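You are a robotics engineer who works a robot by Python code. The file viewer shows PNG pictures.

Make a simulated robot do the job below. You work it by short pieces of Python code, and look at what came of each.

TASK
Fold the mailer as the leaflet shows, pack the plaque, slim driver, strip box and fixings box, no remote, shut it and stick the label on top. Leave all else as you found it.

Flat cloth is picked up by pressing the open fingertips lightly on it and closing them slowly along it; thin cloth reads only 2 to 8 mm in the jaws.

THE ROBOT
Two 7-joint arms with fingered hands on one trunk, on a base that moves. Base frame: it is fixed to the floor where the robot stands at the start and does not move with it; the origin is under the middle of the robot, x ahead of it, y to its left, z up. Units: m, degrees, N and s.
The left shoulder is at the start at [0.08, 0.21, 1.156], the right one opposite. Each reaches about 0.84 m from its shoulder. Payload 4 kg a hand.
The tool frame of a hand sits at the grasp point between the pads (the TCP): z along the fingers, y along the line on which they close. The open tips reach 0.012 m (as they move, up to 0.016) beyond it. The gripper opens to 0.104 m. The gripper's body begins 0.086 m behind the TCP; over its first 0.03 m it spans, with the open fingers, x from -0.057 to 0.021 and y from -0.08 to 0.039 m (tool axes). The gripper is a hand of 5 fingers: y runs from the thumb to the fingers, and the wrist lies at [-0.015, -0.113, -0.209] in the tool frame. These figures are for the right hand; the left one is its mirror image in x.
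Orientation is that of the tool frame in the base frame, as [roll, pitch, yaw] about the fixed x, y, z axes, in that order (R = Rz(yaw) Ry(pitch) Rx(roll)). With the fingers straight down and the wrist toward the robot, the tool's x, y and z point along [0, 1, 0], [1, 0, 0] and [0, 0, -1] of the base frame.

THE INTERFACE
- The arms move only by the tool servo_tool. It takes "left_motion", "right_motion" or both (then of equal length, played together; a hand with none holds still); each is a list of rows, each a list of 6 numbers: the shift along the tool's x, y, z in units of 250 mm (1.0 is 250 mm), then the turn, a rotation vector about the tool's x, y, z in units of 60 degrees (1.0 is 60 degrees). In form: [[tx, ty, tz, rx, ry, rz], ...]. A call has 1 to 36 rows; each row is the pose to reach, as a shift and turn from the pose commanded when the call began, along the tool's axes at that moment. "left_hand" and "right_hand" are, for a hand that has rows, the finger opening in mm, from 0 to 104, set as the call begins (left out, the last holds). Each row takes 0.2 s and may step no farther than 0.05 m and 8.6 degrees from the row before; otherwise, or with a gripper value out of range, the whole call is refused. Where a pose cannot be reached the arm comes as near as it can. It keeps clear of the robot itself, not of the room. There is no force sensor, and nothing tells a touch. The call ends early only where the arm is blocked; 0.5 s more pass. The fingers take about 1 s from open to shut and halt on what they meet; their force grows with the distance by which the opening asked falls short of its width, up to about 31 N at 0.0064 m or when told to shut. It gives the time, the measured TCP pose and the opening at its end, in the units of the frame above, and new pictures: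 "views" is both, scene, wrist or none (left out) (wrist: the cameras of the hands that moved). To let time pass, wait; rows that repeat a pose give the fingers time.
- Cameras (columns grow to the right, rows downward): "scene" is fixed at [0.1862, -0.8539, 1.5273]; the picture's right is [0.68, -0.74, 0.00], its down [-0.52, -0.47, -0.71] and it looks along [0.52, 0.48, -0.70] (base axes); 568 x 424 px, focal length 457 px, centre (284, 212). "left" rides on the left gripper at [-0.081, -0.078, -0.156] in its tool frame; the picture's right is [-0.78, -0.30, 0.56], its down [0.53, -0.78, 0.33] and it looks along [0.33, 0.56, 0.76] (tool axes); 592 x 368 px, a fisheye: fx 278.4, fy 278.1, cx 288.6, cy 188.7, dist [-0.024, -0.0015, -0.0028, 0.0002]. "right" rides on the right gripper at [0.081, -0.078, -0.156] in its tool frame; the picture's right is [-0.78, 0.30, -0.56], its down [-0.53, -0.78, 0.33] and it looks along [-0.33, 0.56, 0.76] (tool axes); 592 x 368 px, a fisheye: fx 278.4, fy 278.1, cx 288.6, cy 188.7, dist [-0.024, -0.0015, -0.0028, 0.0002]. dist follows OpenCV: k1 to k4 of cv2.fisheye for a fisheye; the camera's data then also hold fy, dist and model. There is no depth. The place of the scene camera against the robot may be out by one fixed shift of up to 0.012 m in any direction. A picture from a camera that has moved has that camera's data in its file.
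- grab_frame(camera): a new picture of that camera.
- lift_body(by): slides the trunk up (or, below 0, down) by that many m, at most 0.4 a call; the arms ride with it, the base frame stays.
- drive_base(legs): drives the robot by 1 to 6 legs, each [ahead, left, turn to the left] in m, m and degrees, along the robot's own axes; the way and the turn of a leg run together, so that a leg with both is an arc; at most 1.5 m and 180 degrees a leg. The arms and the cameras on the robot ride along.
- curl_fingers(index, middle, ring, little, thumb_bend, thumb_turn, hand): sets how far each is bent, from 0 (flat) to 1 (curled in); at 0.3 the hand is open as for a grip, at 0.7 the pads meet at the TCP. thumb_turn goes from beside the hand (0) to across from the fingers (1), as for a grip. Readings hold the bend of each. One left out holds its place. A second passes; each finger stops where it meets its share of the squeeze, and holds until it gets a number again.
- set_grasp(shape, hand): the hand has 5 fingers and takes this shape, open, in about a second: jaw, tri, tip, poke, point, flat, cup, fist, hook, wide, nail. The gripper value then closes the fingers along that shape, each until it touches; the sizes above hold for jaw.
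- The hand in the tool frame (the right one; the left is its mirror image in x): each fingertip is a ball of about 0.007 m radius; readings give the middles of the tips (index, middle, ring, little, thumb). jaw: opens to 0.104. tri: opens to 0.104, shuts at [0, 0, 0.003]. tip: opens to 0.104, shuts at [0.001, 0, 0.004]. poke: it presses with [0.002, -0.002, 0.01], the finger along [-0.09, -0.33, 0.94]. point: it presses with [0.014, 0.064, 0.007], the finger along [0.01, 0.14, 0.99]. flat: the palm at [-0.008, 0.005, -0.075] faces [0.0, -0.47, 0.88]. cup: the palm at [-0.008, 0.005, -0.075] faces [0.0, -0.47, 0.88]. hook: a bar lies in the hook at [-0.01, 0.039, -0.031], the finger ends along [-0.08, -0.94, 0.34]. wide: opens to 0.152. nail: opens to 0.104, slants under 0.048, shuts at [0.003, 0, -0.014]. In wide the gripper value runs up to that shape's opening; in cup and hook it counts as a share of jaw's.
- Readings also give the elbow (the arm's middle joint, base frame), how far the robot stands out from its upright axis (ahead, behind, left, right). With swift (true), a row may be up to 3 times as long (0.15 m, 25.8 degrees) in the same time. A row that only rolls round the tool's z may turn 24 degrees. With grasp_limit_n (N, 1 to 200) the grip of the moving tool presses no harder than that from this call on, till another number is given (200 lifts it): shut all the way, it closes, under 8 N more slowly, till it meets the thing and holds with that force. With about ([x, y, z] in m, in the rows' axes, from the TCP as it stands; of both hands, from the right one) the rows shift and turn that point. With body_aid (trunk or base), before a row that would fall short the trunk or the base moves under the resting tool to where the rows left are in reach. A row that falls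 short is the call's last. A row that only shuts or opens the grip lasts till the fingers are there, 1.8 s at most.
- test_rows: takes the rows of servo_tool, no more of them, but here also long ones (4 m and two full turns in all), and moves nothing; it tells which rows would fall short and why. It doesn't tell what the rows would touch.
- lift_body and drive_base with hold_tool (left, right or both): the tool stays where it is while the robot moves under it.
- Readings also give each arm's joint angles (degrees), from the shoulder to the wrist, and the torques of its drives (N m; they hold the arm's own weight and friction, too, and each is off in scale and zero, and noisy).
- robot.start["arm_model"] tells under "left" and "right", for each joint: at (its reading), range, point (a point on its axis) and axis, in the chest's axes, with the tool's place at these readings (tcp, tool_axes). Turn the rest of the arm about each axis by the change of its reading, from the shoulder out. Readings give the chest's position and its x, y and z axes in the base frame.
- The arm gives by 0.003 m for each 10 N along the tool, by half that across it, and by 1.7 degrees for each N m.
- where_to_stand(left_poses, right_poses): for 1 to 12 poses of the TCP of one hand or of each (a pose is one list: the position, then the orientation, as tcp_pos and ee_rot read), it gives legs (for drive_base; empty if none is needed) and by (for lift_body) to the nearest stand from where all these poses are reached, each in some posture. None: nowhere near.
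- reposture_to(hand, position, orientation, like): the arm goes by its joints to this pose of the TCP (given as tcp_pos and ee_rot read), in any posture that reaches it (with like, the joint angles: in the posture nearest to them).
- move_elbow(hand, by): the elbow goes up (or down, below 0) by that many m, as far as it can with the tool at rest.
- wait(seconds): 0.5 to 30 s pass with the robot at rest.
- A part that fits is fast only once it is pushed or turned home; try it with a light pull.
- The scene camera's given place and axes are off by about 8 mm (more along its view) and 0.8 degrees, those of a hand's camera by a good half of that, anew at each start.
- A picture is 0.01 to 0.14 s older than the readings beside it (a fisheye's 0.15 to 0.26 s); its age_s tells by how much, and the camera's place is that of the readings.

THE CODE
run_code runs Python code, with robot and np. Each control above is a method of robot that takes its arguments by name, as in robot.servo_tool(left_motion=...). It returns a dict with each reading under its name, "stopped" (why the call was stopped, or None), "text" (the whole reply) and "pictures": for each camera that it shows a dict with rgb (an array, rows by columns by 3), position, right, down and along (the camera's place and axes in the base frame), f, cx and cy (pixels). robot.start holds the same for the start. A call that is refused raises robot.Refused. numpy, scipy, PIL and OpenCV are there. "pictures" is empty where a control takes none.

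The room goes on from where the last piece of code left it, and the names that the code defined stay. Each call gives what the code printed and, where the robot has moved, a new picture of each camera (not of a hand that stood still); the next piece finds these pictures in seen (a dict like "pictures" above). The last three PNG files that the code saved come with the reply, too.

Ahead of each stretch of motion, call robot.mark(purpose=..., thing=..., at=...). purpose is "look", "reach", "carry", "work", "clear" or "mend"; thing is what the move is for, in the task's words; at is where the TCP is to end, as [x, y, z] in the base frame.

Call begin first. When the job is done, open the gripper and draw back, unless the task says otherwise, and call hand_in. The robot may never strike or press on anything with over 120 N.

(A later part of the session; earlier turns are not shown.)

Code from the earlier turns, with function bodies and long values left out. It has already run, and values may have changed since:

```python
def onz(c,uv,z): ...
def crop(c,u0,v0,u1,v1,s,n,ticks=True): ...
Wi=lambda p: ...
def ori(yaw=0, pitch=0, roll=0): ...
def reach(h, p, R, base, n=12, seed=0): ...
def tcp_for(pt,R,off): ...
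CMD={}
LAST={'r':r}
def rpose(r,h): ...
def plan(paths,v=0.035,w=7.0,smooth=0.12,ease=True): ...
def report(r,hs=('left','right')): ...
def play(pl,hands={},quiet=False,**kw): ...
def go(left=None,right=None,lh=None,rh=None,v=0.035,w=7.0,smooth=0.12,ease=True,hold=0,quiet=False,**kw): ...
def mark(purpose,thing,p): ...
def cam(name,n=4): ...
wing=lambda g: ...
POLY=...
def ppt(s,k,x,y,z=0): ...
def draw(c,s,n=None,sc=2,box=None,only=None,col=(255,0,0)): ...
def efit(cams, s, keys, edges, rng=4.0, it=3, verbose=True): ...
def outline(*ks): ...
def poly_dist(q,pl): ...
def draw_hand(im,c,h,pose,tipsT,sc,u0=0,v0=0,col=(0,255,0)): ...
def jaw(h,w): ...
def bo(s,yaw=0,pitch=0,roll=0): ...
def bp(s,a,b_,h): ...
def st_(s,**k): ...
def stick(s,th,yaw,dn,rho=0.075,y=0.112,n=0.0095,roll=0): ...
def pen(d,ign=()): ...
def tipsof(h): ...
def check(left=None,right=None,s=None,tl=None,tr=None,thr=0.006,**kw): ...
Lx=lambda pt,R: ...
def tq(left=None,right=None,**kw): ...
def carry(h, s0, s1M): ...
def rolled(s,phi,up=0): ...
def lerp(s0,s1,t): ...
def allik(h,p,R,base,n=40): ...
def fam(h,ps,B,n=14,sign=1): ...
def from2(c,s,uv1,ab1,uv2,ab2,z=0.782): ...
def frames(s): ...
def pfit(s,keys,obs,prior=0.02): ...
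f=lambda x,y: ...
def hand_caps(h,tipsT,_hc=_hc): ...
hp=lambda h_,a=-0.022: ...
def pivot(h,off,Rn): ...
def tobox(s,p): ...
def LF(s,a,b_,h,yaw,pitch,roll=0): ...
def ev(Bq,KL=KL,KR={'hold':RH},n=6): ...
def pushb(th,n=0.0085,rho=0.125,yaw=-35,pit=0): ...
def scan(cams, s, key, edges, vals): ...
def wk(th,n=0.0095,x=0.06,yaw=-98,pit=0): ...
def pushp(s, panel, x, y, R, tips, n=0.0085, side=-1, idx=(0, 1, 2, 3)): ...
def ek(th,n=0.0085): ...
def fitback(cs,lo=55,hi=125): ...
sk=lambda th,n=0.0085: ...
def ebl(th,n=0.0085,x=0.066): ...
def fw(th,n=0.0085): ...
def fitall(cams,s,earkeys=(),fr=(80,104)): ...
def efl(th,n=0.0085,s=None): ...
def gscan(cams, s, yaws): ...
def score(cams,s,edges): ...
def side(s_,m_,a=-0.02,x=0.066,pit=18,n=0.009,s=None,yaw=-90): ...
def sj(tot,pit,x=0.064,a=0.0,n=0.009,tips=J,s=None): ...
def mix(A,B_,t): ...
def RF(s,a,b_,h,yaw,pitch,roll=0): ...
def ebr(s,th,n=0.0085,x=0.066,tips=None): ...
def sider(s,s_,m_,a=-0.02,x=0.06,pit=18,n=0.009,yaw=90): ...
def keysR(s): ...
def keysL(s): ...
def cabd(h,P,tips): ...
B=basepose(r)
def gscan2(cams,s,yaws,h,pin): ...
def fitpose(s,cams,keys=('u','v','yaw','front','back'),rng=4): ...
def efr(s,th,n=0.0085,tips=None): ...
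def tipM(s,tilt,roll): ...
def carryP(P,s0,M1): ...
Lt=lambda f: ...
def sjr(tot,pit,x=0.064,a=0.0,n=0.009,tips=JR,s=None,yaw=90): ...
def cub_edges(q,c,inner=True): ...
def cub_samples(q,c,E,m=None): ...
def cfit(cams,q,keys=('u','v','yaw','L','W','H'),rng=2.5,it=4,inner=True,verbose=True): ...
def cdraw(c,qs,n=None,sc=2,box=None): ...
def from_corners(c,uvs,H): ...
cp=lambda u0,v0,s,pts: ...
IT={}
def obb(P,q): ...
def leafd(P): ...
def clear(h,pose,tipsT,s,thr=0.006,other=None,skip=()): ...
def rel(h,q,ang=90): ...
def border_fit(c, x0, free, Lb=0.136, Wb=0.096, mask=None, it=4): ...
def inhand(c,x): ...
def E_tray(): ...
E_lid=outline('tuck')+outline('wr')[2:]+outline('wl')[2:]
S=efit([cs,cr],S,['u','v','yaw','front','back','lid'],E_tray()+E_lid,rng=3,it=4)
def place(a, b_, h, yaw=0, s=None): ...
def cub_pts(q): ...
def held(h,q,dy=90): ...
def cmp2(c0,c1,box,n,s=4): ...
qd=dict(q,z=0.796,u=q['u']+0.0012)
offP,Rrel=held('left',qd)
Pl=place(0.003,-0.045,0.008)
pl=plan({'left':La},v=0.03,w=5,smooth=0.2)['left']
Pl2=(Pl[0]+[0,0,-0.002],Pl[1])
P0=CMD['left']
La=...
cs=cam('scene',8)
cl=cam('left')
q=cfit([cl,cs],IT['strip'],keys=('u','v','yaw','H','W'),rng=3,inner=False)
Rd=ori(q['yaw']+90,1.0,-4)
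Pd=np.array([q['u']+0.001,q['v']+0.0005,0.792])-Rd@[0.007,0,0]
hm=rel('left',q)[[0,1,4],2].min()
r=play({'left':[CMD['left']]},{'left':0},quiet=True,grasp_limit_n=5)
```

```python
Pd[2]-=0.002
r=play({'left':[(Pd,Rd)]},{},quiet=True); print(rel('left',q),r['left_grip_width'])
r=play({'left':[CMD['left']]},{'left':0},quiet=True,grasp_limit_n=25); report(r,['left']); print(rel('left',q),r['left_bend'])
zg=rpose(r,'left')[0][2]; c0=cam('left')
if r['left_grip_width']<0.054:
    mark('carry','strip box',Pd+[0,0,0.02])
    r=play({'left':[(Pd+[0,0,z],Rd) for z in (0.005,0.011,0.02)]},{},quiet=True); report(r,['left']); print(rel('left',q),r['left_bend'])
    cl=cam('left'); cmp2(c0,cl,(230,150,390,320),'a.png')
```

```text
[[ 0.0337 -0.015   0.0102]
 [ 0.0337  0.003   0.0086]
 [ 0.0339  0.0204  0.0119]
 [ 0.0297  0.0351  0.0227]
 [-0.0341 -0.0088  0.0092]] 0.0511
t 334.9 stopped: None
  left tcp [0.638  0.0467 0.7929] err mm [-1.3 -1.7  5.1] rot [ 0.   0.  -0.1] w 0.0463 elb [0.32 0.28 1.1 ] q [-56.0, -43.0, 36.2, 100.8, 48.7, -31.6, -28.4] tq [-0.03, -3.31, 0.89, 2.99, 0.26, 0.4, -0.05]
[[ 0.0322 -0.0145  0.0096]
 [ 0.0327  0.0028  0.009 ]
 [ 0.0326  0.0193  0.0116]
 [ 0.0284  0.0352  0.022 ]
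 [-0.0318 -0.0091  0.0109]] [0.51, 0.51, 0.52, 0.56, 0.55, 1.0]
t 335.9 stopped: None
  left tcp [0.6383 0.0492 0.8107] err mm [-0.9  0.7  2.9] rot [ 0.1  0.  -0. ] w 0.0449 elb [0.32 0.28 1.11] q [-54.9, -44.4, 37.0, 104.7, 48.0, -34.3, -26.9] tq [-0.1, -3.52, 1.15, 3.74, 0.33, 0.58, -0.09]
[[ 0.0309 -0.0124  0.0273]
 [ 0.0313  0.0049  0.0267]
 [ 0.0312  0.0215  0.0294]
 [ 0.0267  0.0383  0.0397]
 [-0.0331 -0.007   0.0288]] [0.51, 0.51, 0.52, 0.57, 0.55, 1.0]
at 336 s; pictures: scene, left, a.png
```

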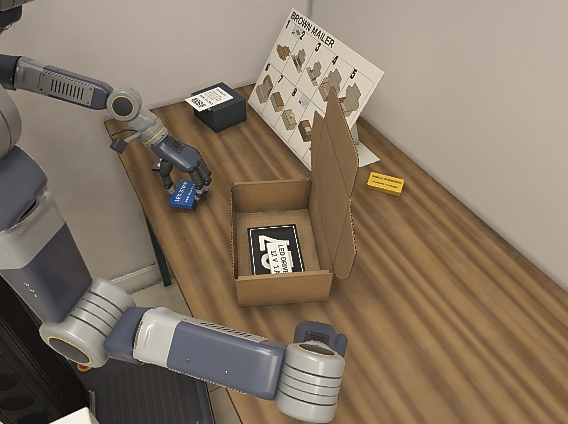

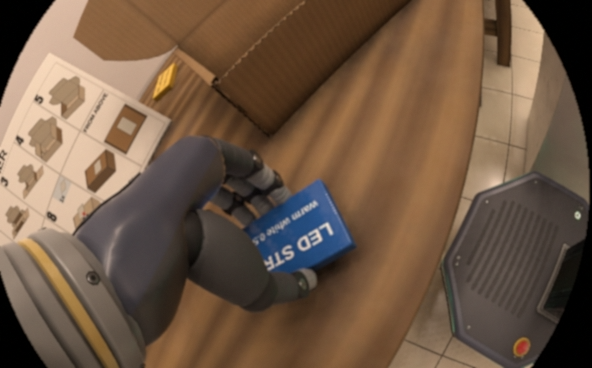

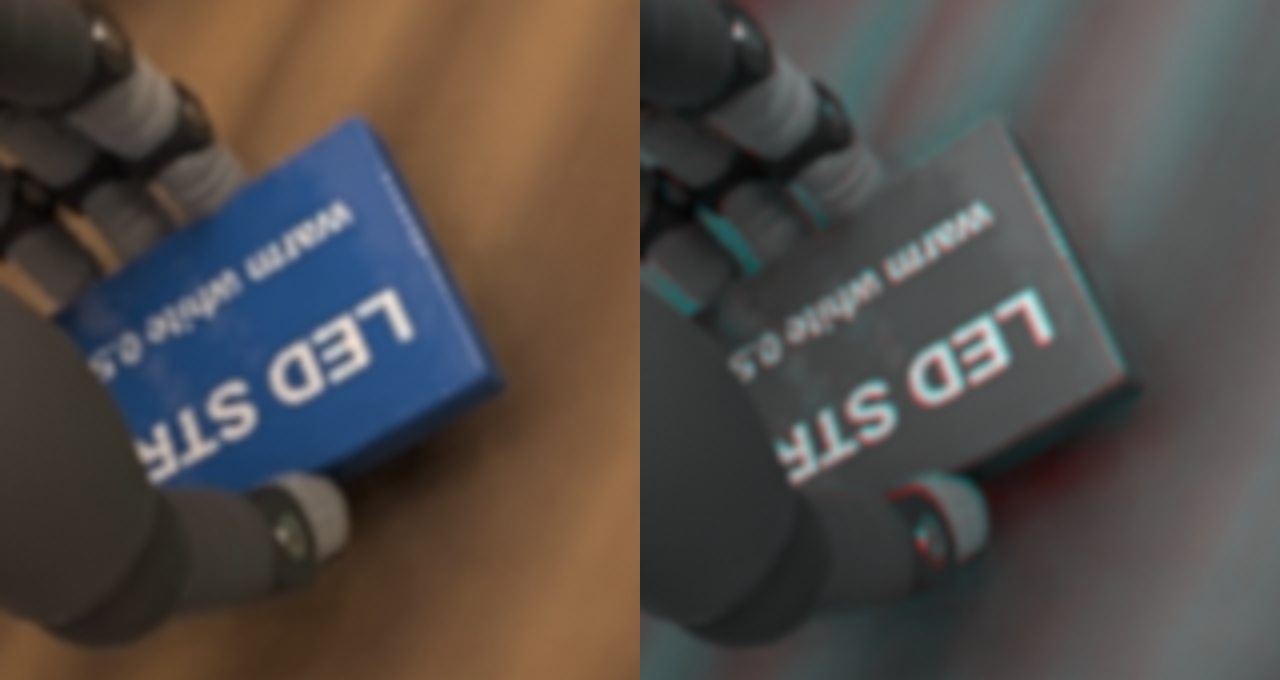

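```python
pz=rpose(r,'left')[0]
qd=dict(q,z=0.78+pz[2]-zg,u=q['u']+0.0005,v=q['v']+0.002); offP,Rrel=held('left',qd); print(offP.round(4))
IT.pop('strip')
P0=CMD['left']; Pl=place(-0.003,0.058,0.008)
La=[(np.array([0.65,0.045,0.885]),mix(P0,Pl,0.25)[1]),place(-0.07,0.15,0.112,-6),place(-0.012,0.068,0.112),place(-0.003,0.06,0.07),place(-0.003,0.06,0.02)]
check(left=La+[Pl],s=S,tl=np.array(tipsof('left')),thr=0.012,v=0.03,w=5)
pl=plan({'left':La},v=0.03,w=5,smooth=0.2)['left']; F=frames(S); g=np.array([[x,y,z] for x in np.linspace(-0.027,0.027,7) for y in np.linspace(-0.043,0.043,10) for z in (0,0.012)])
dm=[min(poly_dist((p_+R_@offP+g@(R_@Rrel).T-F[k][:3,3])@F[k][:3,:3],POLY[k]).min() for k in ('ml','il','sl','front','back')) for p_,R_ in pl]; print(np.round(dm,3))
if min(dm)>0.01:
    mark('carry','strip box',Pl[0])
    r=play({'left':pl},{},views='both'); print(r['left_bend'])
    cl=cam('left'); draw(cl,S,'c.png',2)
```

```text
[ 0.0087 -0.0004  0.0123]
left 15 {'t0-floor': (10, 14), 't1-floor': (9, 14), 'tt-floor': (10, 14), 't1-table': (11, 14)}
15 rows: every row is in reach
left fingertips at the last pose, as now bent (base frame): [[0.701, -0.413, 0.804], [0.712, -0.4, 0.803], [0.723, -0.388, 0.806], [0.73, -0.372, 0.816], [0.656, -0.367, 0.803]]
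[0.086 0.08  0.068 0.041 0.017 0.015 0.019 0.02  0.02  0.019 0.016 0.02  0.02  0.021]
t 339.8 stopped: None
  left tcp [ 0.7721 -0.1415  0.818 ] err mm [-0.1 -0.9  3.1] rot [-0.1 -0.3 -0.3] w 0.044 elb [0.41 0.07 1.01] q [-66.4, 4.6, 48.3, 85.7, -3.9, -50.3, 7.0] tq [0.9, 3.86, -0.65, 4.76, 0.01, 0.71, -0.09]
  right tcp [ 0.65   -0.4818  0.8517] err mm [-1.6 -1.4 -0.3] rot [ 0.1 -0.5 -0. ] w 0.0588 elb [ 0.39 -0.35  1.02] q [27.5, 13.4, 10.9, 81.9, 34.9, -98.7, -94.0] tq [0.44, 7.11, -0.13, 5.39, 0.82, -0.07, 0.02]
[0.51, 0.51, 0.51, 0.57, 0.55, 1.0]
at 340 s; pictures: scene, left, c.png
```

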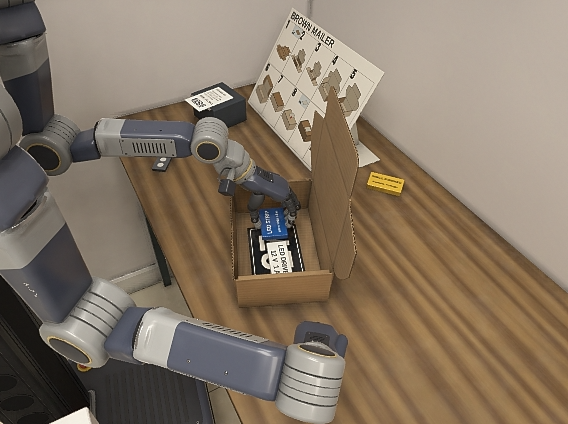

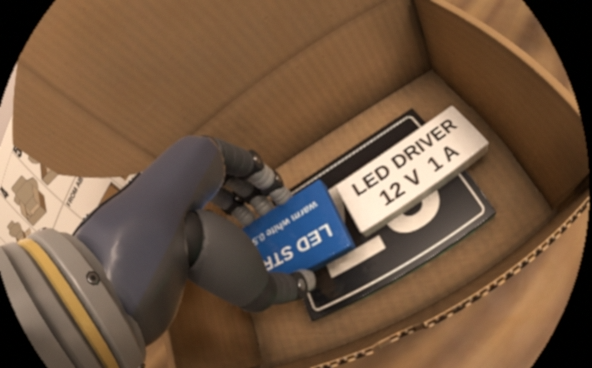

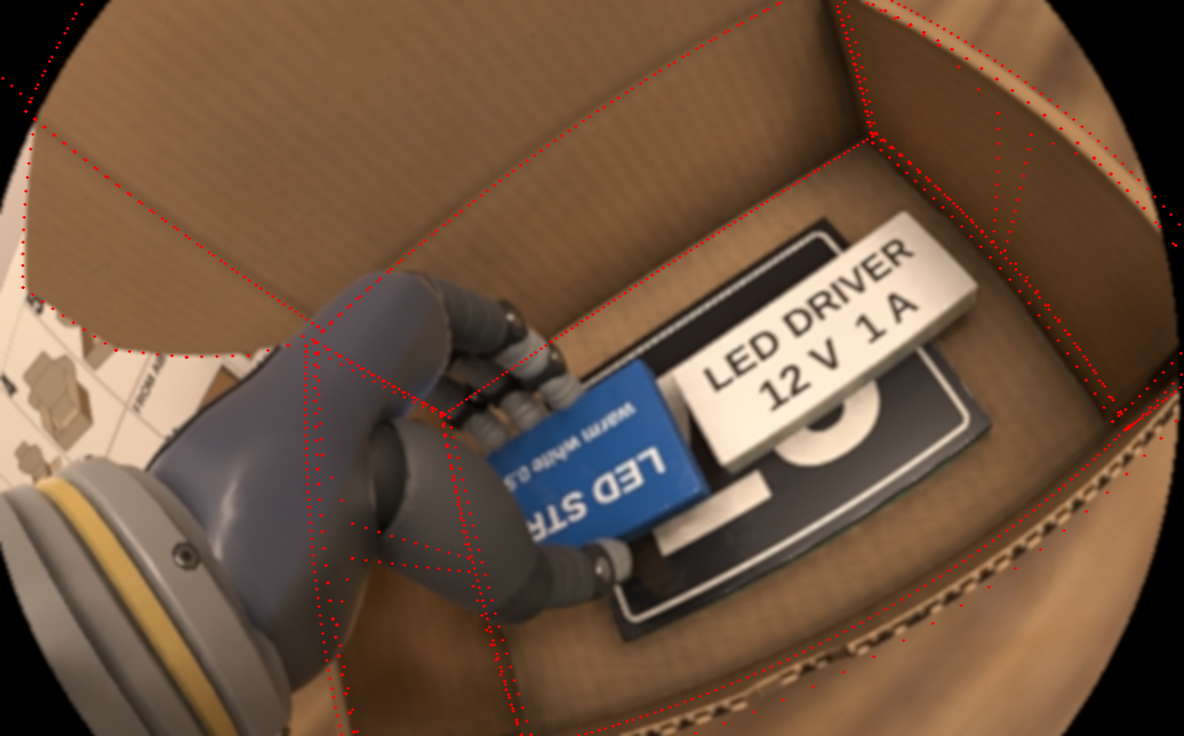

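```python
Pl=place(-0.003,0.0565,0.008); Pl2=(Pl[0]+[0,0,-0.0025],Pl[1]); P0=CMD['left']
r=play({'left':[mix(P0,Pl2,t) for t in (0.5,0.88,1.0)]},{},quiet=True); report(r,['left'])
P0=CMD['left']
LW=lambda s,h=0.058,a=-0.008:(bp(s,a,0.129,h),bo(s,-90,0))
La=[(P0[0]+[0,0,0.004],P0[1]),(bp(S,-0.008,0.055,0.105),bo(S,-12)),(bp(S,-0.015,0.11,0.125),bo(S,-65)),LW(S,0.105),LW(S)]
check(left=La,s=S,tl=jaw('left',64),thr=0.012)
S2=st_(S,u=0.76,v=0.03,yaw=-5)
q=IT['fix']; Rf=ori(q['yaw']+90,1,4); Pf=np.array([q['u'],q['v'],0.792])
def segd(P,a,b_):
    t=np.clip((P-a)@(b_-a)/((b_-a)@(b_-a)),0,1); return np.linalg.norm(P-a-t[:,None]*(b_-a),axis=1)
def armclear(el,wr,s):
    P=el+np.linspace(0,1,20)[:,None]*(wr-el); F=frames(s); d={k:poly_dist((P-F[k][:3,3])@F[k][:3,:3],POLY[k]).min() for k in ('lid','tuck','wl','wr')}; d['leaf']=leafd(P).min(); k=min(d,key=d.get); return k,round(d[k]-0.045,3)
for Bq in ((0.43,-0.11,-3,1.312),(0.46,-0.11,-3,1.312),(0.46,-0.11,5,1.312),(0.50,-0.12,-5,1.312),(0.50,-0.12,-15,1.312)):
    x=reach('right',Pf,Rf,Bq,n=8); xl=reach('left',*LW(S2),Bq,n=4)
    print(Bq,[(round(y[0]),y[2].round(2).tolist(),armclear(y[2],y[3],S2)) for y in x[:3]],'L',[round(y[0]) for y in xl[:1]])
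```

```text
t 340.6 stopped: None
  left tcp [ 0.7703 -0.1448  0.8059] err mm [-0.6 -0.9  5.5] rot [-0.1 -0.3 -0.4] w 0.044 elb [0.41 0.07 1.01] q [-66.5, 4.6, 47.9, 83.0, -4.4, -47.7, 7.9] tq [1.14, 3.63, -0.64, 4.3, 0.0, 0.77, -0.09]
left 16 {}
16 rows: every row is in reach
left fingertips at the last pose, as now bent (base frame): [[0.704, -0.344, 0.84], [0.716, -0.355, 0.84], [0.729, -0.367, 0.844], [0.744, -0.373, 0.856], [0.751, -0.3, 0.841]]
(0.43, -0.11, -3, 1.312) [] L [1]
(0.46, -0.11, -3, 1.312) [] L []
(0.46, -0.11, 5, 1.312) [(23, [0.8, -0.35, 1.14], ('wr', np.float64(0.093))), (23, [0.76, -0.3, 1.09], ('wr', np.float64(0.056))), (23, [0.77, -0.33, 1.1], ('wr', np.float64(0.071)))] L [1]
(0.5, -0.12, -5, 1.312) [(23, [0.8, -0.36, 1.13], ('wr', np.float64(0.094))), (23, [0.78, -0.34, 1.1], ('wr', np.float64(0.08))), (23, [0.78, -0.35, 1.11], ('wr', np.float64(0.084)))] L [16]
(0.5, -0.12, -15, 1.312) [] L [19]
at 341 s; pictures: scene, left
```

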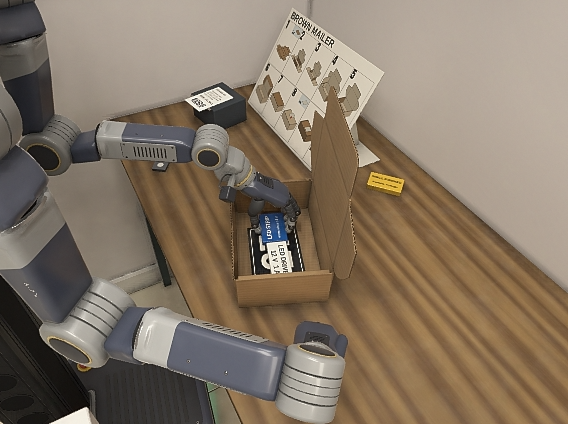

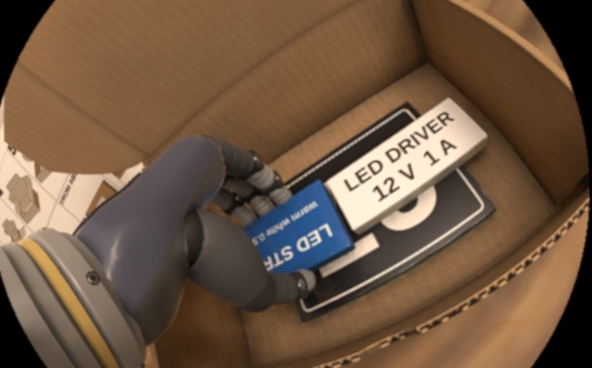

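```python
def tk(s,th,lid=None,phi=None,x=0.066,b_=-0.03,yaw=0,n=0.0):
    s2=st_(s,tuck=th,lid=s['lid'] if lid is None else lid); lean=s2['back']+s2['lid']-90
    phi=np.interp(th,[0,50,104],[20,42,68]) if phi is None else phi
    R=bo(s,yaw,phi); return (tcp_for(ppt(s2,'tuck',x,b_,n),R,[0,0,0.0035]),R),s2
Lw=LW(S); TLs=jaw('left',6)
for th,lid in ((0,None),(15,0),(35,2),(60,4),(85,5),(103,5)):
    P,s2=tk(S,th,lid); x=reach('right',P[0],P[1],B,n=6)
    print(th,tobox(S,P[0]).round(3),clear('right',P,jaw('right',3),s2,0.008,other=('left',Lw,TLs)),[(round(y[0]),y[2].round(2).tolist()) for y in x[:2]])
for s_ in (S2,st_(S2,yaw=-10),st_(S2,v=0.015,yaw=-10,u=0.77)):
  for yw in (-90,-80):
    print(s_['yaw'],yw,[(round(y[0]),y[2].round(2).tolist()) for y in reach('left',bp(s_,-0.008,0.129,0.058),bo(s_,yw,0),B,n=6)[:2]])
for cz in (1.312,1.25,1.2):
  for Bq in ((0.42,-0.11,0,cz),(0.45,-0.11,0,cz),(0.48,-0.11,0,cz)):
    x=reach('right',Pf,Rf,Bq,n=6); print(Bq,[(round(y[0]),y[2].round(2).tolist(),armclear(y[2],y[3],S2)) for y in x[:2]])
```

```text
0 [ 0.11  -0.03   0.325] {'t0-tuck': -2, 't1-tuck': -2, 't2-tuck': -2, 't3-tuck': -3, 'tt-tuck': 1} [(25, [0.6, -0.49, 1.29]), (21, [0.52, -0.38, 1.07])]
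15 [ 0.082 -0.03   0.324] {'t0-tuck': -1, 't1-tuck': -1, 't2-tuck': -1, 't3-tuck': -2, 'tt-tuck': 1} [(23, [0.49, -0.37, 1.05]), (19, [0.51, -0.4, 1.07])]
35 [ 0.052 -0.03   0.314] {'t0-tuck': -1, 't1-tuck': -1, 't2-tuck': 0, 't3-tuck': 1, 'tt-tuck': 1} [(34, [0.42, -0.34, 1.02]), (26, [0.45, -0.38, 1.04])]
60 [ 0.025 -0.03   0.291] {'t0-tuck': -1, 't1-tuck': -1, 't2-tuck': 1, 't3-tuck': 4, 'tt-tuck': 0} [(36, [0.26, -0.2, 1.05]), (16, [0.49, -0.44, 1.07])]
85 [ 0.014 -0.03   0.261] {'t0-tuck': -2, 't1-tuck': -2, 't2-tuck': 1, 't3-tuck': 7, 'tt-tuck': -1} [(34, [0.24, -0.2, 1.06]), (26, [0.42, -0.43, 1.04])]
103 [ 0.016 -0.03   0.24 ] {'t0-tuck': -3, 't1-tuck': -3, 't2-tuck': 0, 'tt-tuck': -3} [(54, [0.29, -0.32, 1.02]), (28, [0.36, -0.39, 1.02])]
-5 -90 [(7, [0.52, 0.13, 1.03]), (5, [0.53, 0.11, 1.03])]
-5 -80 [(9, [0.51, 0.12, 1.03]), (8, [0.52, 0.1, 1.03])]
-10 -90 [(7, [0.54, 0.14, 1.04]), (5, [0.55, 0.12, 1.04])]
-10 -80 [(9, [0.53, 0.13, 1.03]), (8, [0.53, 0.11, 1.03])]
-10 -90 [(8, [0.54, 0.13, 1.04]), (7, [0.55, 0.12, 1.04])]
-10 -80 [(10, [0.53, 0.12, 1.03]), (9, [0.54, 0.11, 1.04])]
(0.42, -0.11, 0, 1.312) []
(0.45, -0.11, 0, 1.312) []
(0.48, -0.11, 0, 1.312) [(24, [0.77, -0.33, 1.1], ('wr', np.float64(0.075))), (24, [0.78, -0.34, 1.11], ('wr', np.float64(0.08)))]
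(0.42, -0.11, 0, 1.25) [(4, [0.76, -0.3, 1.11], ('wr', np.float64(0.061))), (4, [0.76, -0.29, 1.1], ('wr', np.float64(0.055)))]
(0.45, -0.11, 0, 1.25) [(27, [0.76, -0.34, 1.07], ('wr', np.float64(0.072))), (27, [0.75, -0.31, 1.05], ('wr', np.float64(0.051)))]
(0.48, -0.11, 0, 1.25) [(41, [0.75, -0.33, 1.02], ('wr', np.float64(0.058))), (41, [0.77, -0.37, 1.05], ('wr', np.float64(0.082)))]
(0.42, -0.11, 0, 1.2) [(23, [0.75, -0.33, 1.04], ('wr', np.float64(0.062))), (23, [0.74, -0.3, 1.03], ('wr', np.float64(0.046)))]
(0.45, -0.11, 0, 1.2) [(38, [0.75, -0.32, 0.99], ('wr', np.float64(0.055))), (38, [0.76, -0.36, 1.02], ('wr', np.float64(0.076)))]
(0.48, -0.11, 0, 1.2) [(49, [0.77, -0.38, 1.0], ('wr', np.float64(0.087))), (49, [0.79, -0.4, 1.03], ('wr', np.float64(0.099)))]
at 341 s; pictures: none, as the robot has not moved
```

```python
for ro in (-18,0,18):
    R=bo(S2,-88,0,ro); print(ro,(frames(S2)['floor'][:3,:3].T@R[:,2]).round(2),[[round(y[0]) for y in reach('left',bp(s_,-0.008,0.129,0.058),bo(s_,-88,0,ro),B,n=4)[:1]] for s_ in (S,S2)])
```

```text
-18 [-0.31 -0.01 -0.95] [[14], [5]]
0 [ 0.  0. -1.] [[16], [7]]
18 [ 0.31  0.01 -0.95] [[25], [13]]
at 341 s; pictures: none, as the robot has not moved
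```

```python
LW=lambda s,h=0.05,a=0.0:(bp(s,a,0.129,h),bo(s,-88,0,22))
La=[(P0[0]+[0,0,0.004],P0[1]),(bp(S,-0.008,0.055,0.105),bo(S,-12,0,3)),(bp(S,-0.015,0.11,0.125),bo(S,-65,0,16)),LW(S,0.105,-0.008),LW(S)]
Pt,_=tk(S,0); Pt0=(Pt[0]-Pt[1]@[0,0,0.045],Pt[1]); R0=CMD['right']
Ra=[R0,(bp(S,0.0,-0.27,0.19),mix(R0,Pt,0.35)[1]),(bp(S,0.03,-0.13,0.34),mix(R0,Pt,0.8)[1]),Pt0,(Pt[0]-Pt[1]@[0,0,0.022],Pt[1])]
check(left=La,right=Ra,s=S,tl=jaw('left',62),tr=jaw('right',60),thr=0.015)
```

```text
left 18 {}
right 18 {}
18 rows: every row is in reach
left fingertips at the last pose, as now bent (base frame): [[0.712, -0.352, 0.83], [0.724, -0.362, 0.836], [0.735, -0.371, 0.846], [0.746, -0.373, 0.863], [0.757, -0.306, 0.833]]
right fingertips at the last pose, as now bent (base frame): [[0.737, -0.536, 1.138], [0.724, -0.548, 1.138], [0.713, -0.56, 1.141], [0.702, -0.571, 1.154], [0.68, -0.493, 1.113]]
at 341 s; pictures: scene
```

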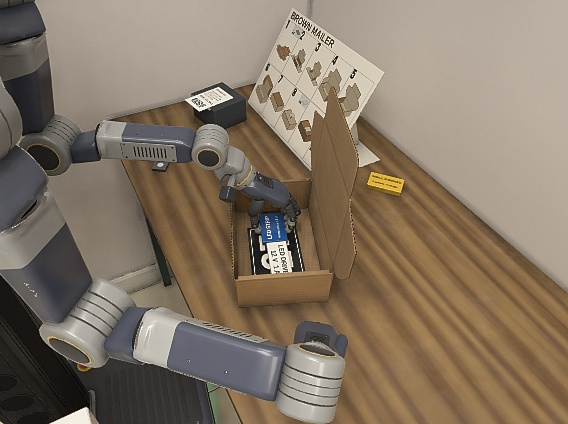

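```python
mark('reach','left wall and tuck flap of the mailer',La[-1][0])
r=go(left=La,right=Ra,lh=62,rh=46,v=[0.002,0.04,0.04,0.035,0.022],w=8,views='both',grasp_limit_n=200)
cs=cam('scene'); cl=cam('left'); cr=cam('right')
draw(cs,S,'a.png',2); draw(cr,S,'b.png',2); draw(cl,S,'c.png',2)
```

```text
t 346.0 stopped: None
  left tcp [ 0.8025 -0.0697  0.8367] err mm [-1.6  1.   4.7] rot [-0.2 -0.2  0.1] w 0.0635 elb [0.48 0.02 1.03] q [-29.3, 20.4, 48.7, 74.4, 27.3, -89.2, -126.0] tq [0.46, 6.45, -1.25, 3.61, 1.03, -0.06, -0.02]
  right tcp [ 0.8353 -0.2577  1.1276] err mm [-3.6 -0.9 -0.3] rot [-0.  -0.   0.2] w 0.046 elb [ 0.5  -0.31  1.06] q [-16.5, 35.5, -18.8, 103.4, -28.3, -93.9, 34.9] tq [0.93, 10.19, 0.42, 4.3, -0.58, 0.9, -0.02]
at 346 s; pictures: scene, right, left, a.png, b.png, c.png
```

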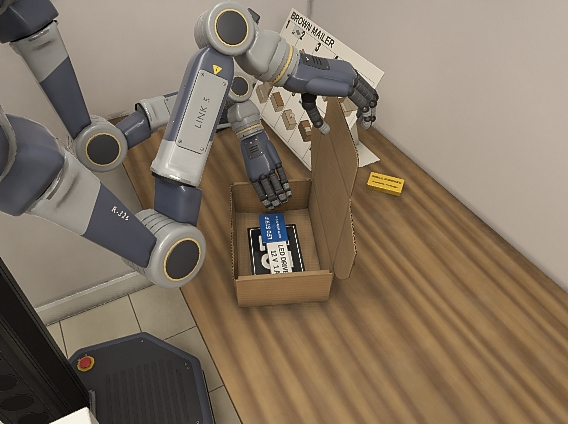

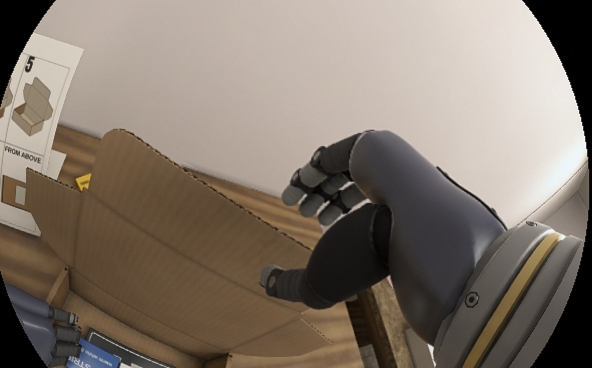

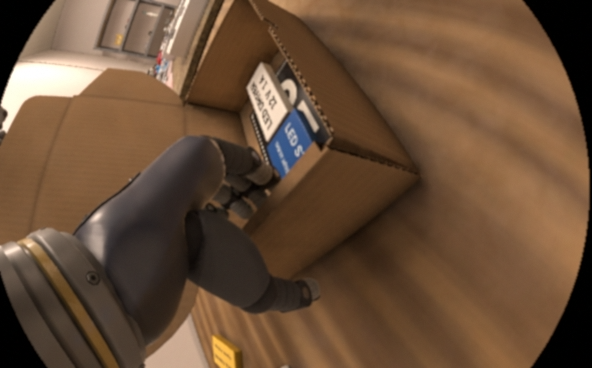

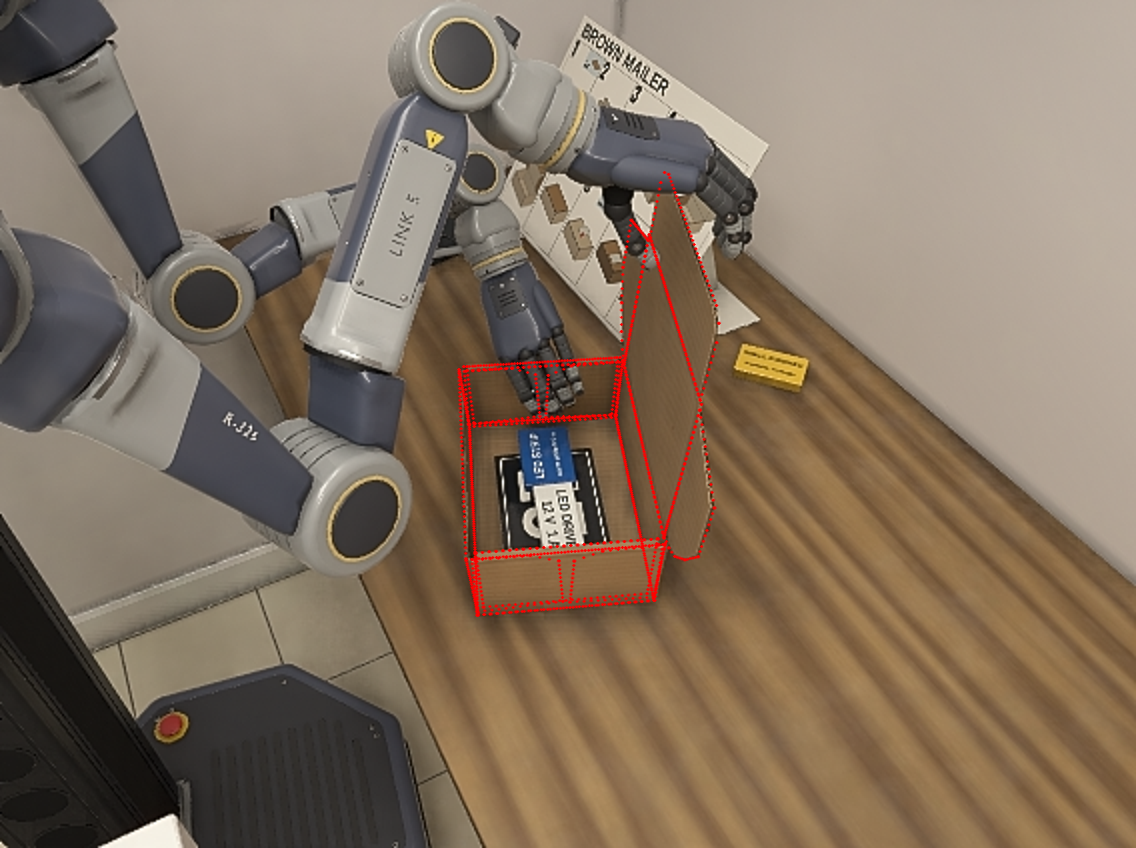

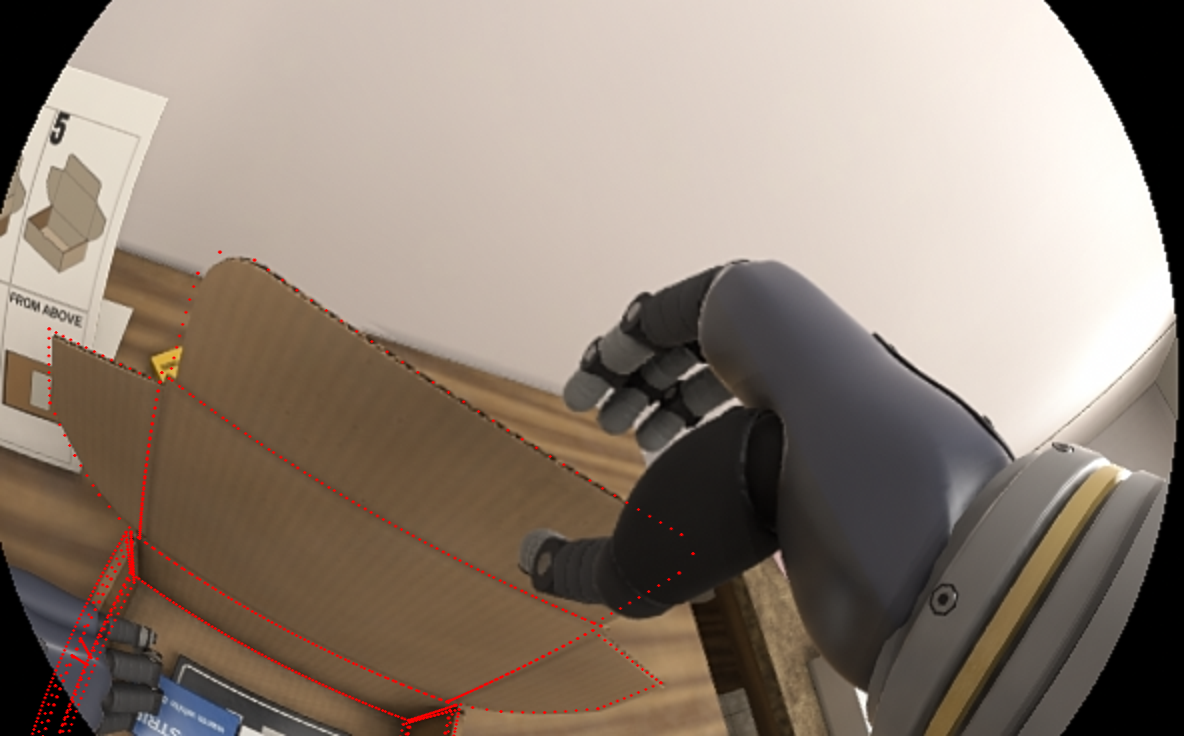

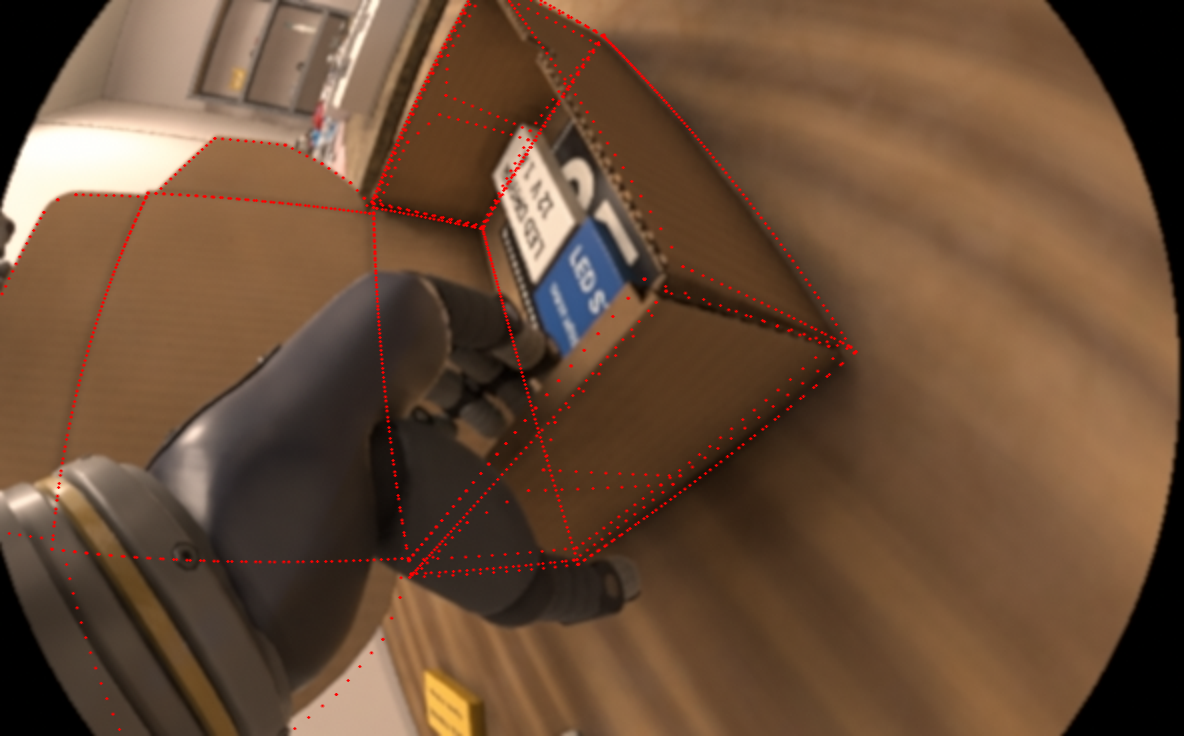

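```python
Pt,_=tk(S,0,x=0.064); R0=CMD['right']; L0=CMD['left']
mark('reach','tuck flap of the mailer',Pt[0])
r=play({'left':[L0]*3,'right':[mix(R0,Pt,t) for t in (0.45,0.85,1)]},{'left':0},quiet=True)
r=play({'right':[Pt]},{'right':0},views='both',grasp_limit_n=18); print(r['left_bend'],r['right_bend'])
def tipbox(h,s,panel='floor'):
    p,R=rpose(LAST['r'],h); F=frames(s)[panel]; return ((p+np.array(tipsof(h))@R.T-F[:3,3])@F[:3,:3]).round(4)
print(tipbox('right',S,'tuck')); print(tipbox('left',S))
```

```text
t 349.3 stopped: None
  left tcp [ 0.802  -0.0694  0.8365] err mm [-2.1  1.2  4.5] rot [-0.  -0.1 -0.3] w 0.0023 elb [0.48 0.02 1.03] q [-29.1, 20.5, 48.5, 74.3, 27.0, -89.4, -126.2] tq [0.72, 7.46, -1.16, 3.54, 1.26, 0.25, 0.06]
  right tcp [ 0.8424 -0.2588  1.1058] err mm [-3.3  0.8  0.5] rot [-0.  -0.   0.3] w 0.0002 elb [ 0.49 -0.32  1.05] q [-15.8, 32.7, -18.9, 101.7, -28.6, -89.7, 36.5] tq [0.43, 10.19, 0.44, 4.23, -0.68, 0.93, 0.03]
[0.7, 0.7, 0.7, 0.7, 0.66, 1.0] [0.7, 0.71, 0.7, 0.68, 0.69, 1.0]
[[ 0.0657 -0.0244 -0.0003]
 [ 0.0661 -0.0403 -0.0027]
 [ 0.0694 -0.0581  0.0009]
 [ 0.0847 -0.0733 -0.0009]
 [ 0.0592 -0.0309  0.0148]]
[[-0.0053  0.122   0.0495]
 [ 0.0101  0.1223  0.0561]
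 [ 0.0232  0.1216  0.0657]
 [ 0.0334  0.1221  0.0825]
 [-0.0024  0.1418  0.0529]]
at 349 s; pictures: scene, right, left
```

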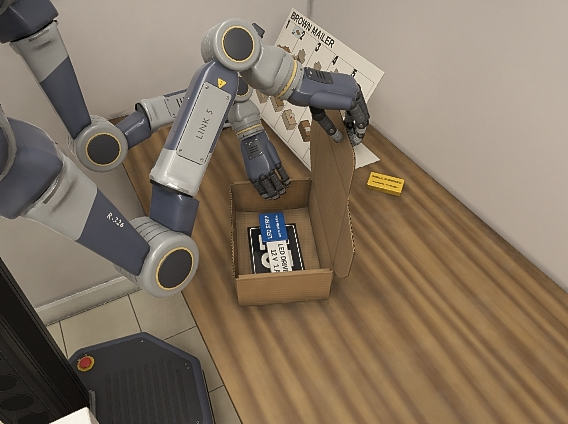

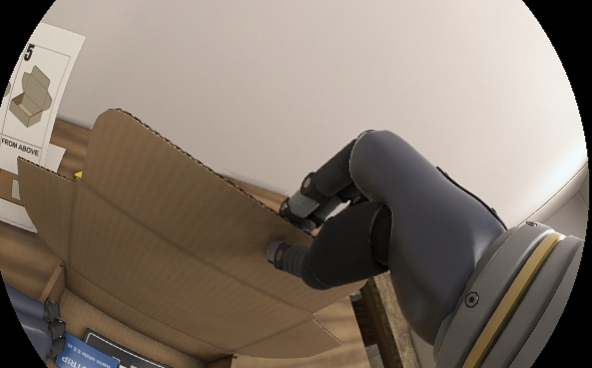

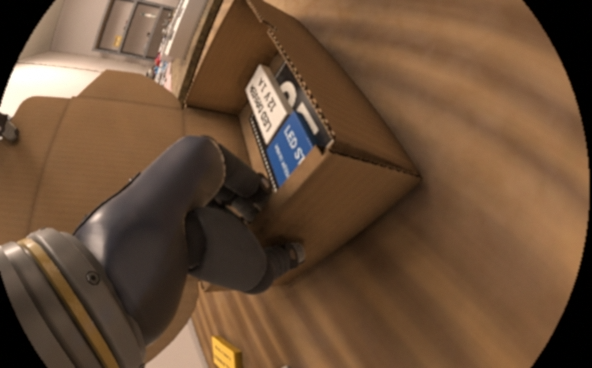

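```python
seq=[(12,0),(25,1.5),(38,2.5),(52,3.5)]
Ra=[tk(S,th,lid,x=0.063)[0] for th,lid in seq]
mark('work','tuck flap of the mailer',tk(S,103,5,x=0.063)[0][0])
r=go(right=Ra,v=0.014,w=5,views='both'); print(r['right_bend'])
cs=cam('scene'); cl=cam('left'); cr=cam('right')
s2=st_(S,tuck=52,lid=3.5)
s2=efit([cs,cl,cr],s2,['u','v','yaw','lid','tuck'],E_tray()+E_lid,rng=5,it=4); print(tipbox('right',s2,'tuck'))
draw(cs,s2,'a.png',2); draw(cr,s2,'b.png',2); draw(cl,s2,'c.png',2)
```

```text
t 351.3 stopped: None
  left tcp [ 0.8019 -0.0694  0.8366] err mm [-2.2  1.2  4.6] rot [-0.1 -0.3 -0.2] w 0.0023 elb [0.49 0.02 1.03] q [-28.9, 20.9, 48.5, 73.7, 26.8, -89.2, -126.4] tq [0.57, 6.39, -1.06, 3.83, 1.2, -0.15, 0.1]
  right tcp [ 0.7698 -0.23    1.0887] err mm [-5.7  0.9  9.4] rot [-0.2 -1.1  0.5] w 0.0012 elb [ 0.36 -0.34  1.01] q [-19.7, 5.7, -31.1, 110.9, -66.5, -71.2, 59.0] tq [1.67, -0.64, 0.78, -0.5, 1.22, -1.16, 0.02]
[0.7, 0.7, 0.7, 0.69, 0.69, 1.0]
{'u': 0.7601, 'v': -0.1902, 'yaw': -22.5141, 'lid': 6.0486, 'tuck': 44.8265} n 448 med 0.68
[[ 0.0705 -0.0323 -0.0067]
 [ 0.0701 -0.0439 -0.007 ]
 [ 0.0732 -0.0603 -0.008 ]
 [ 0.0858 -0.0754 -0.0139]
 [ 0.0743 -0.0338  0.0061]]
at 351 s; pictures: scene, right, a.png, b.png, c.png
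```

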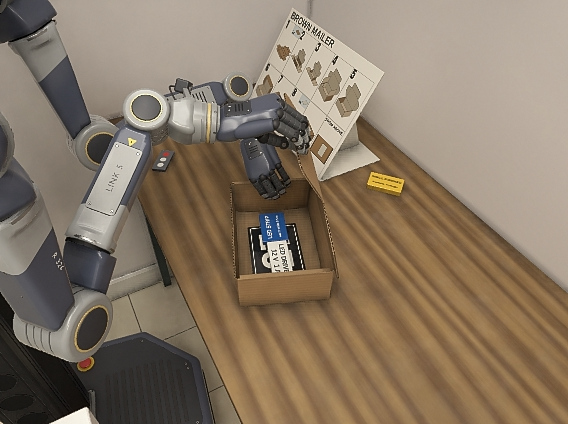

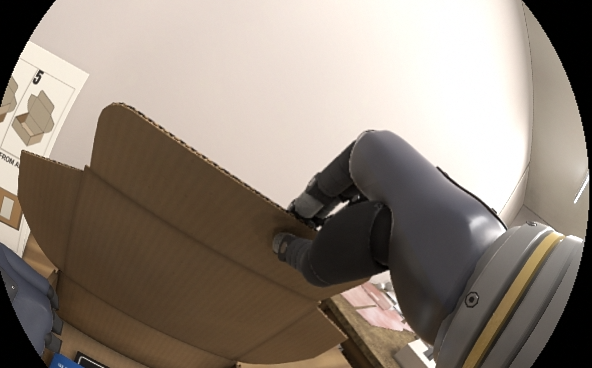

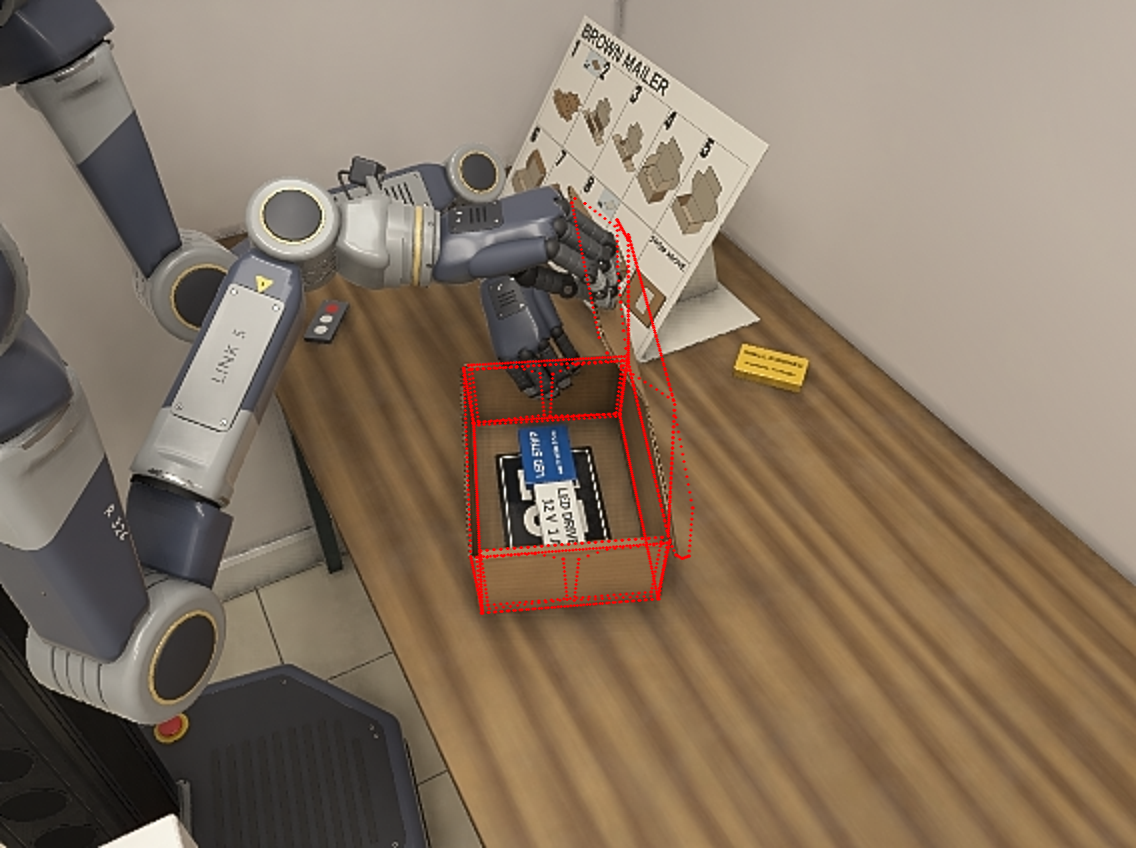

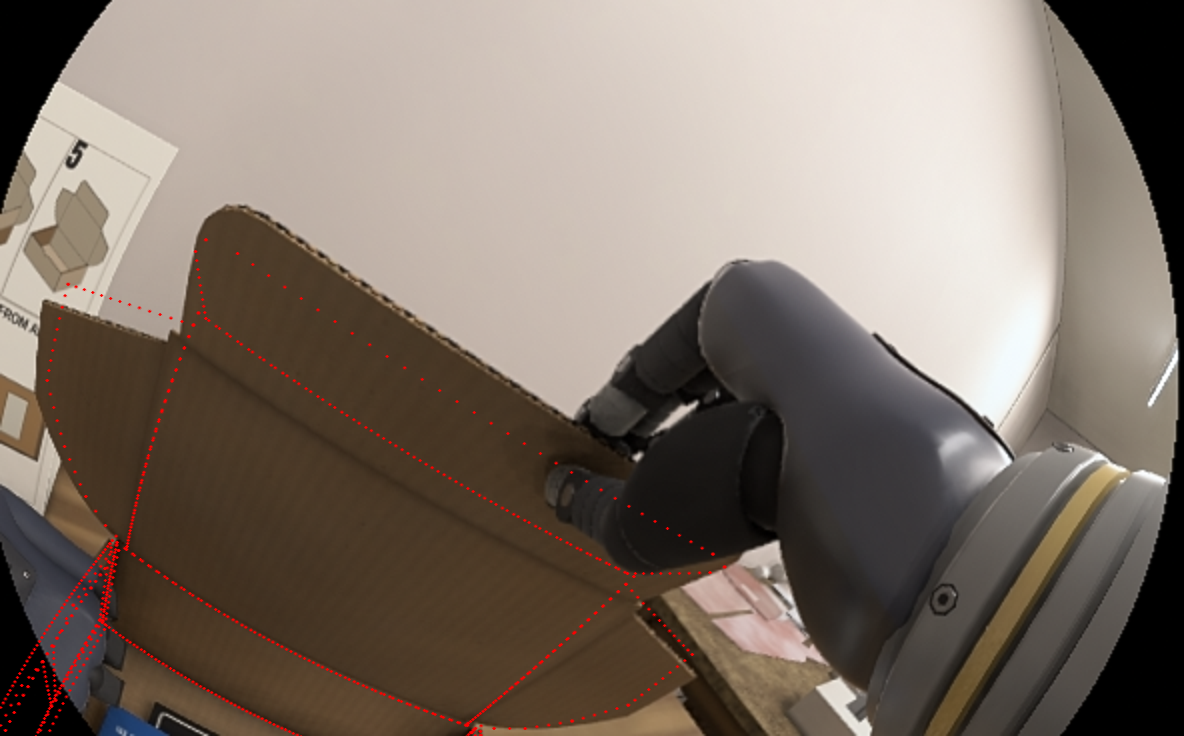

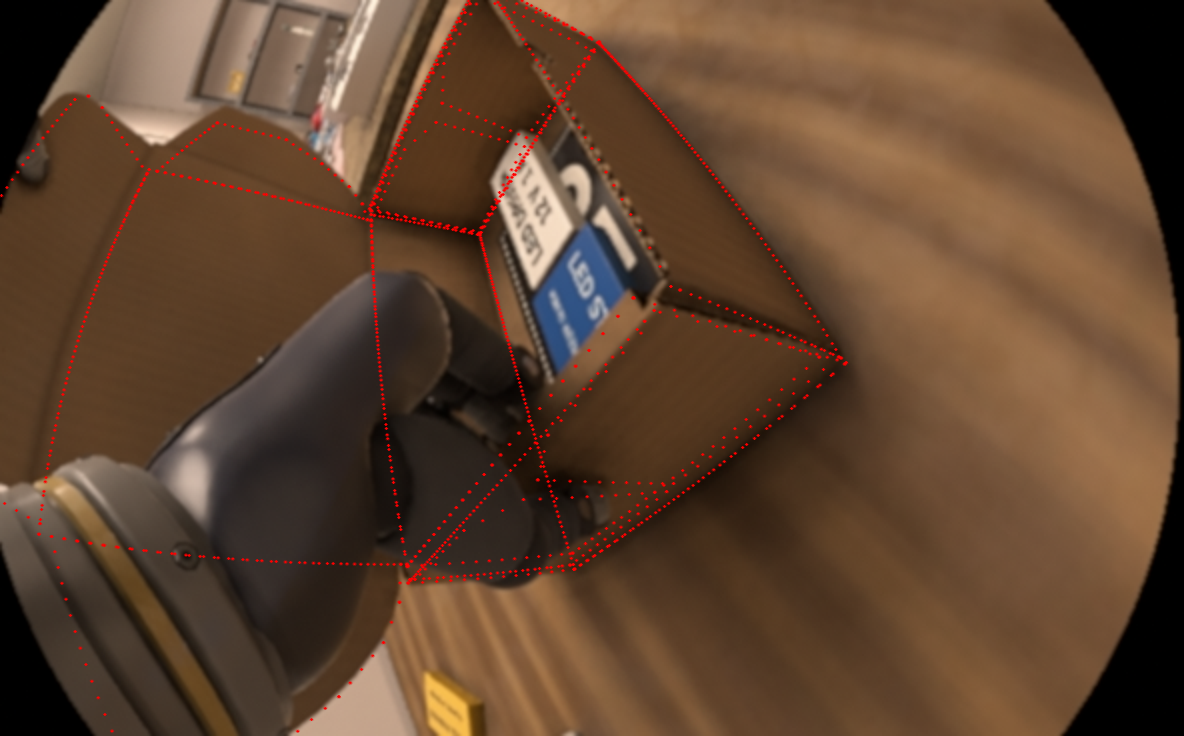

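```python
s2=st_(S,u=0.758,v=-0.190,yaw=-22.3,tuck=10,lid=15)
s2=efit([cs,cl,cr],s2,['u','v','yaw'],E_tray(),rng=3,it=3)
Ew=outline('wr')[2:]+outline('wl')[2:]
s2['lid']=scan([cs,cl,cr],s2,'lid',Ew,np.arange(0,35,0.5))
s2['tuck']=scan([cs,cl,cr],s2,'tuck',outline('tuck')[:7],np.arange(-20,60,1.0))
s2=efit([cs,cl,cr],s2,['u','v','yaw','back','lid','tuck'],E_tray()+E_lid,rng=3,it=4); print(tipbox('right',s2,'tuck'))
draw(cs,s2,'a.png',2); draw(cr,s2,'b.png',2); draw(cl,s2,'c.png',2)
```

```text
{'u': 0.7598, 'v': -0.1898, 'yaw': -22.2768} n 285 med 0.68
lid [(13.0, 34.34), (12.5, 33.66), (13.5, 33.62), (14.0, 33.57)] median 14.29
tuck [(18.0, 26.8), (21.0, 26.31), (20.0, 25.99), (19.0, 25.68)] median 14.04
{'u': 0.76, 'v': -0.1902, 'yaw': -22.2583, 'back': 87.8016, 'lid': 13.2828, 'tuck': 16.8859} n 610 med 0.52
[[ 0.0604 -0.0324 -0.0024]
 [ 0.0603 -0.044  -0.0028]
 [ 0.0635 -0.0604 -0.0027]
 [ 0.0774 -0.0754 -0.0037]
 [ 0.0596 -0.0339  0.0109]]
at 351 s; pictures: a.png, b.png, c.png
```

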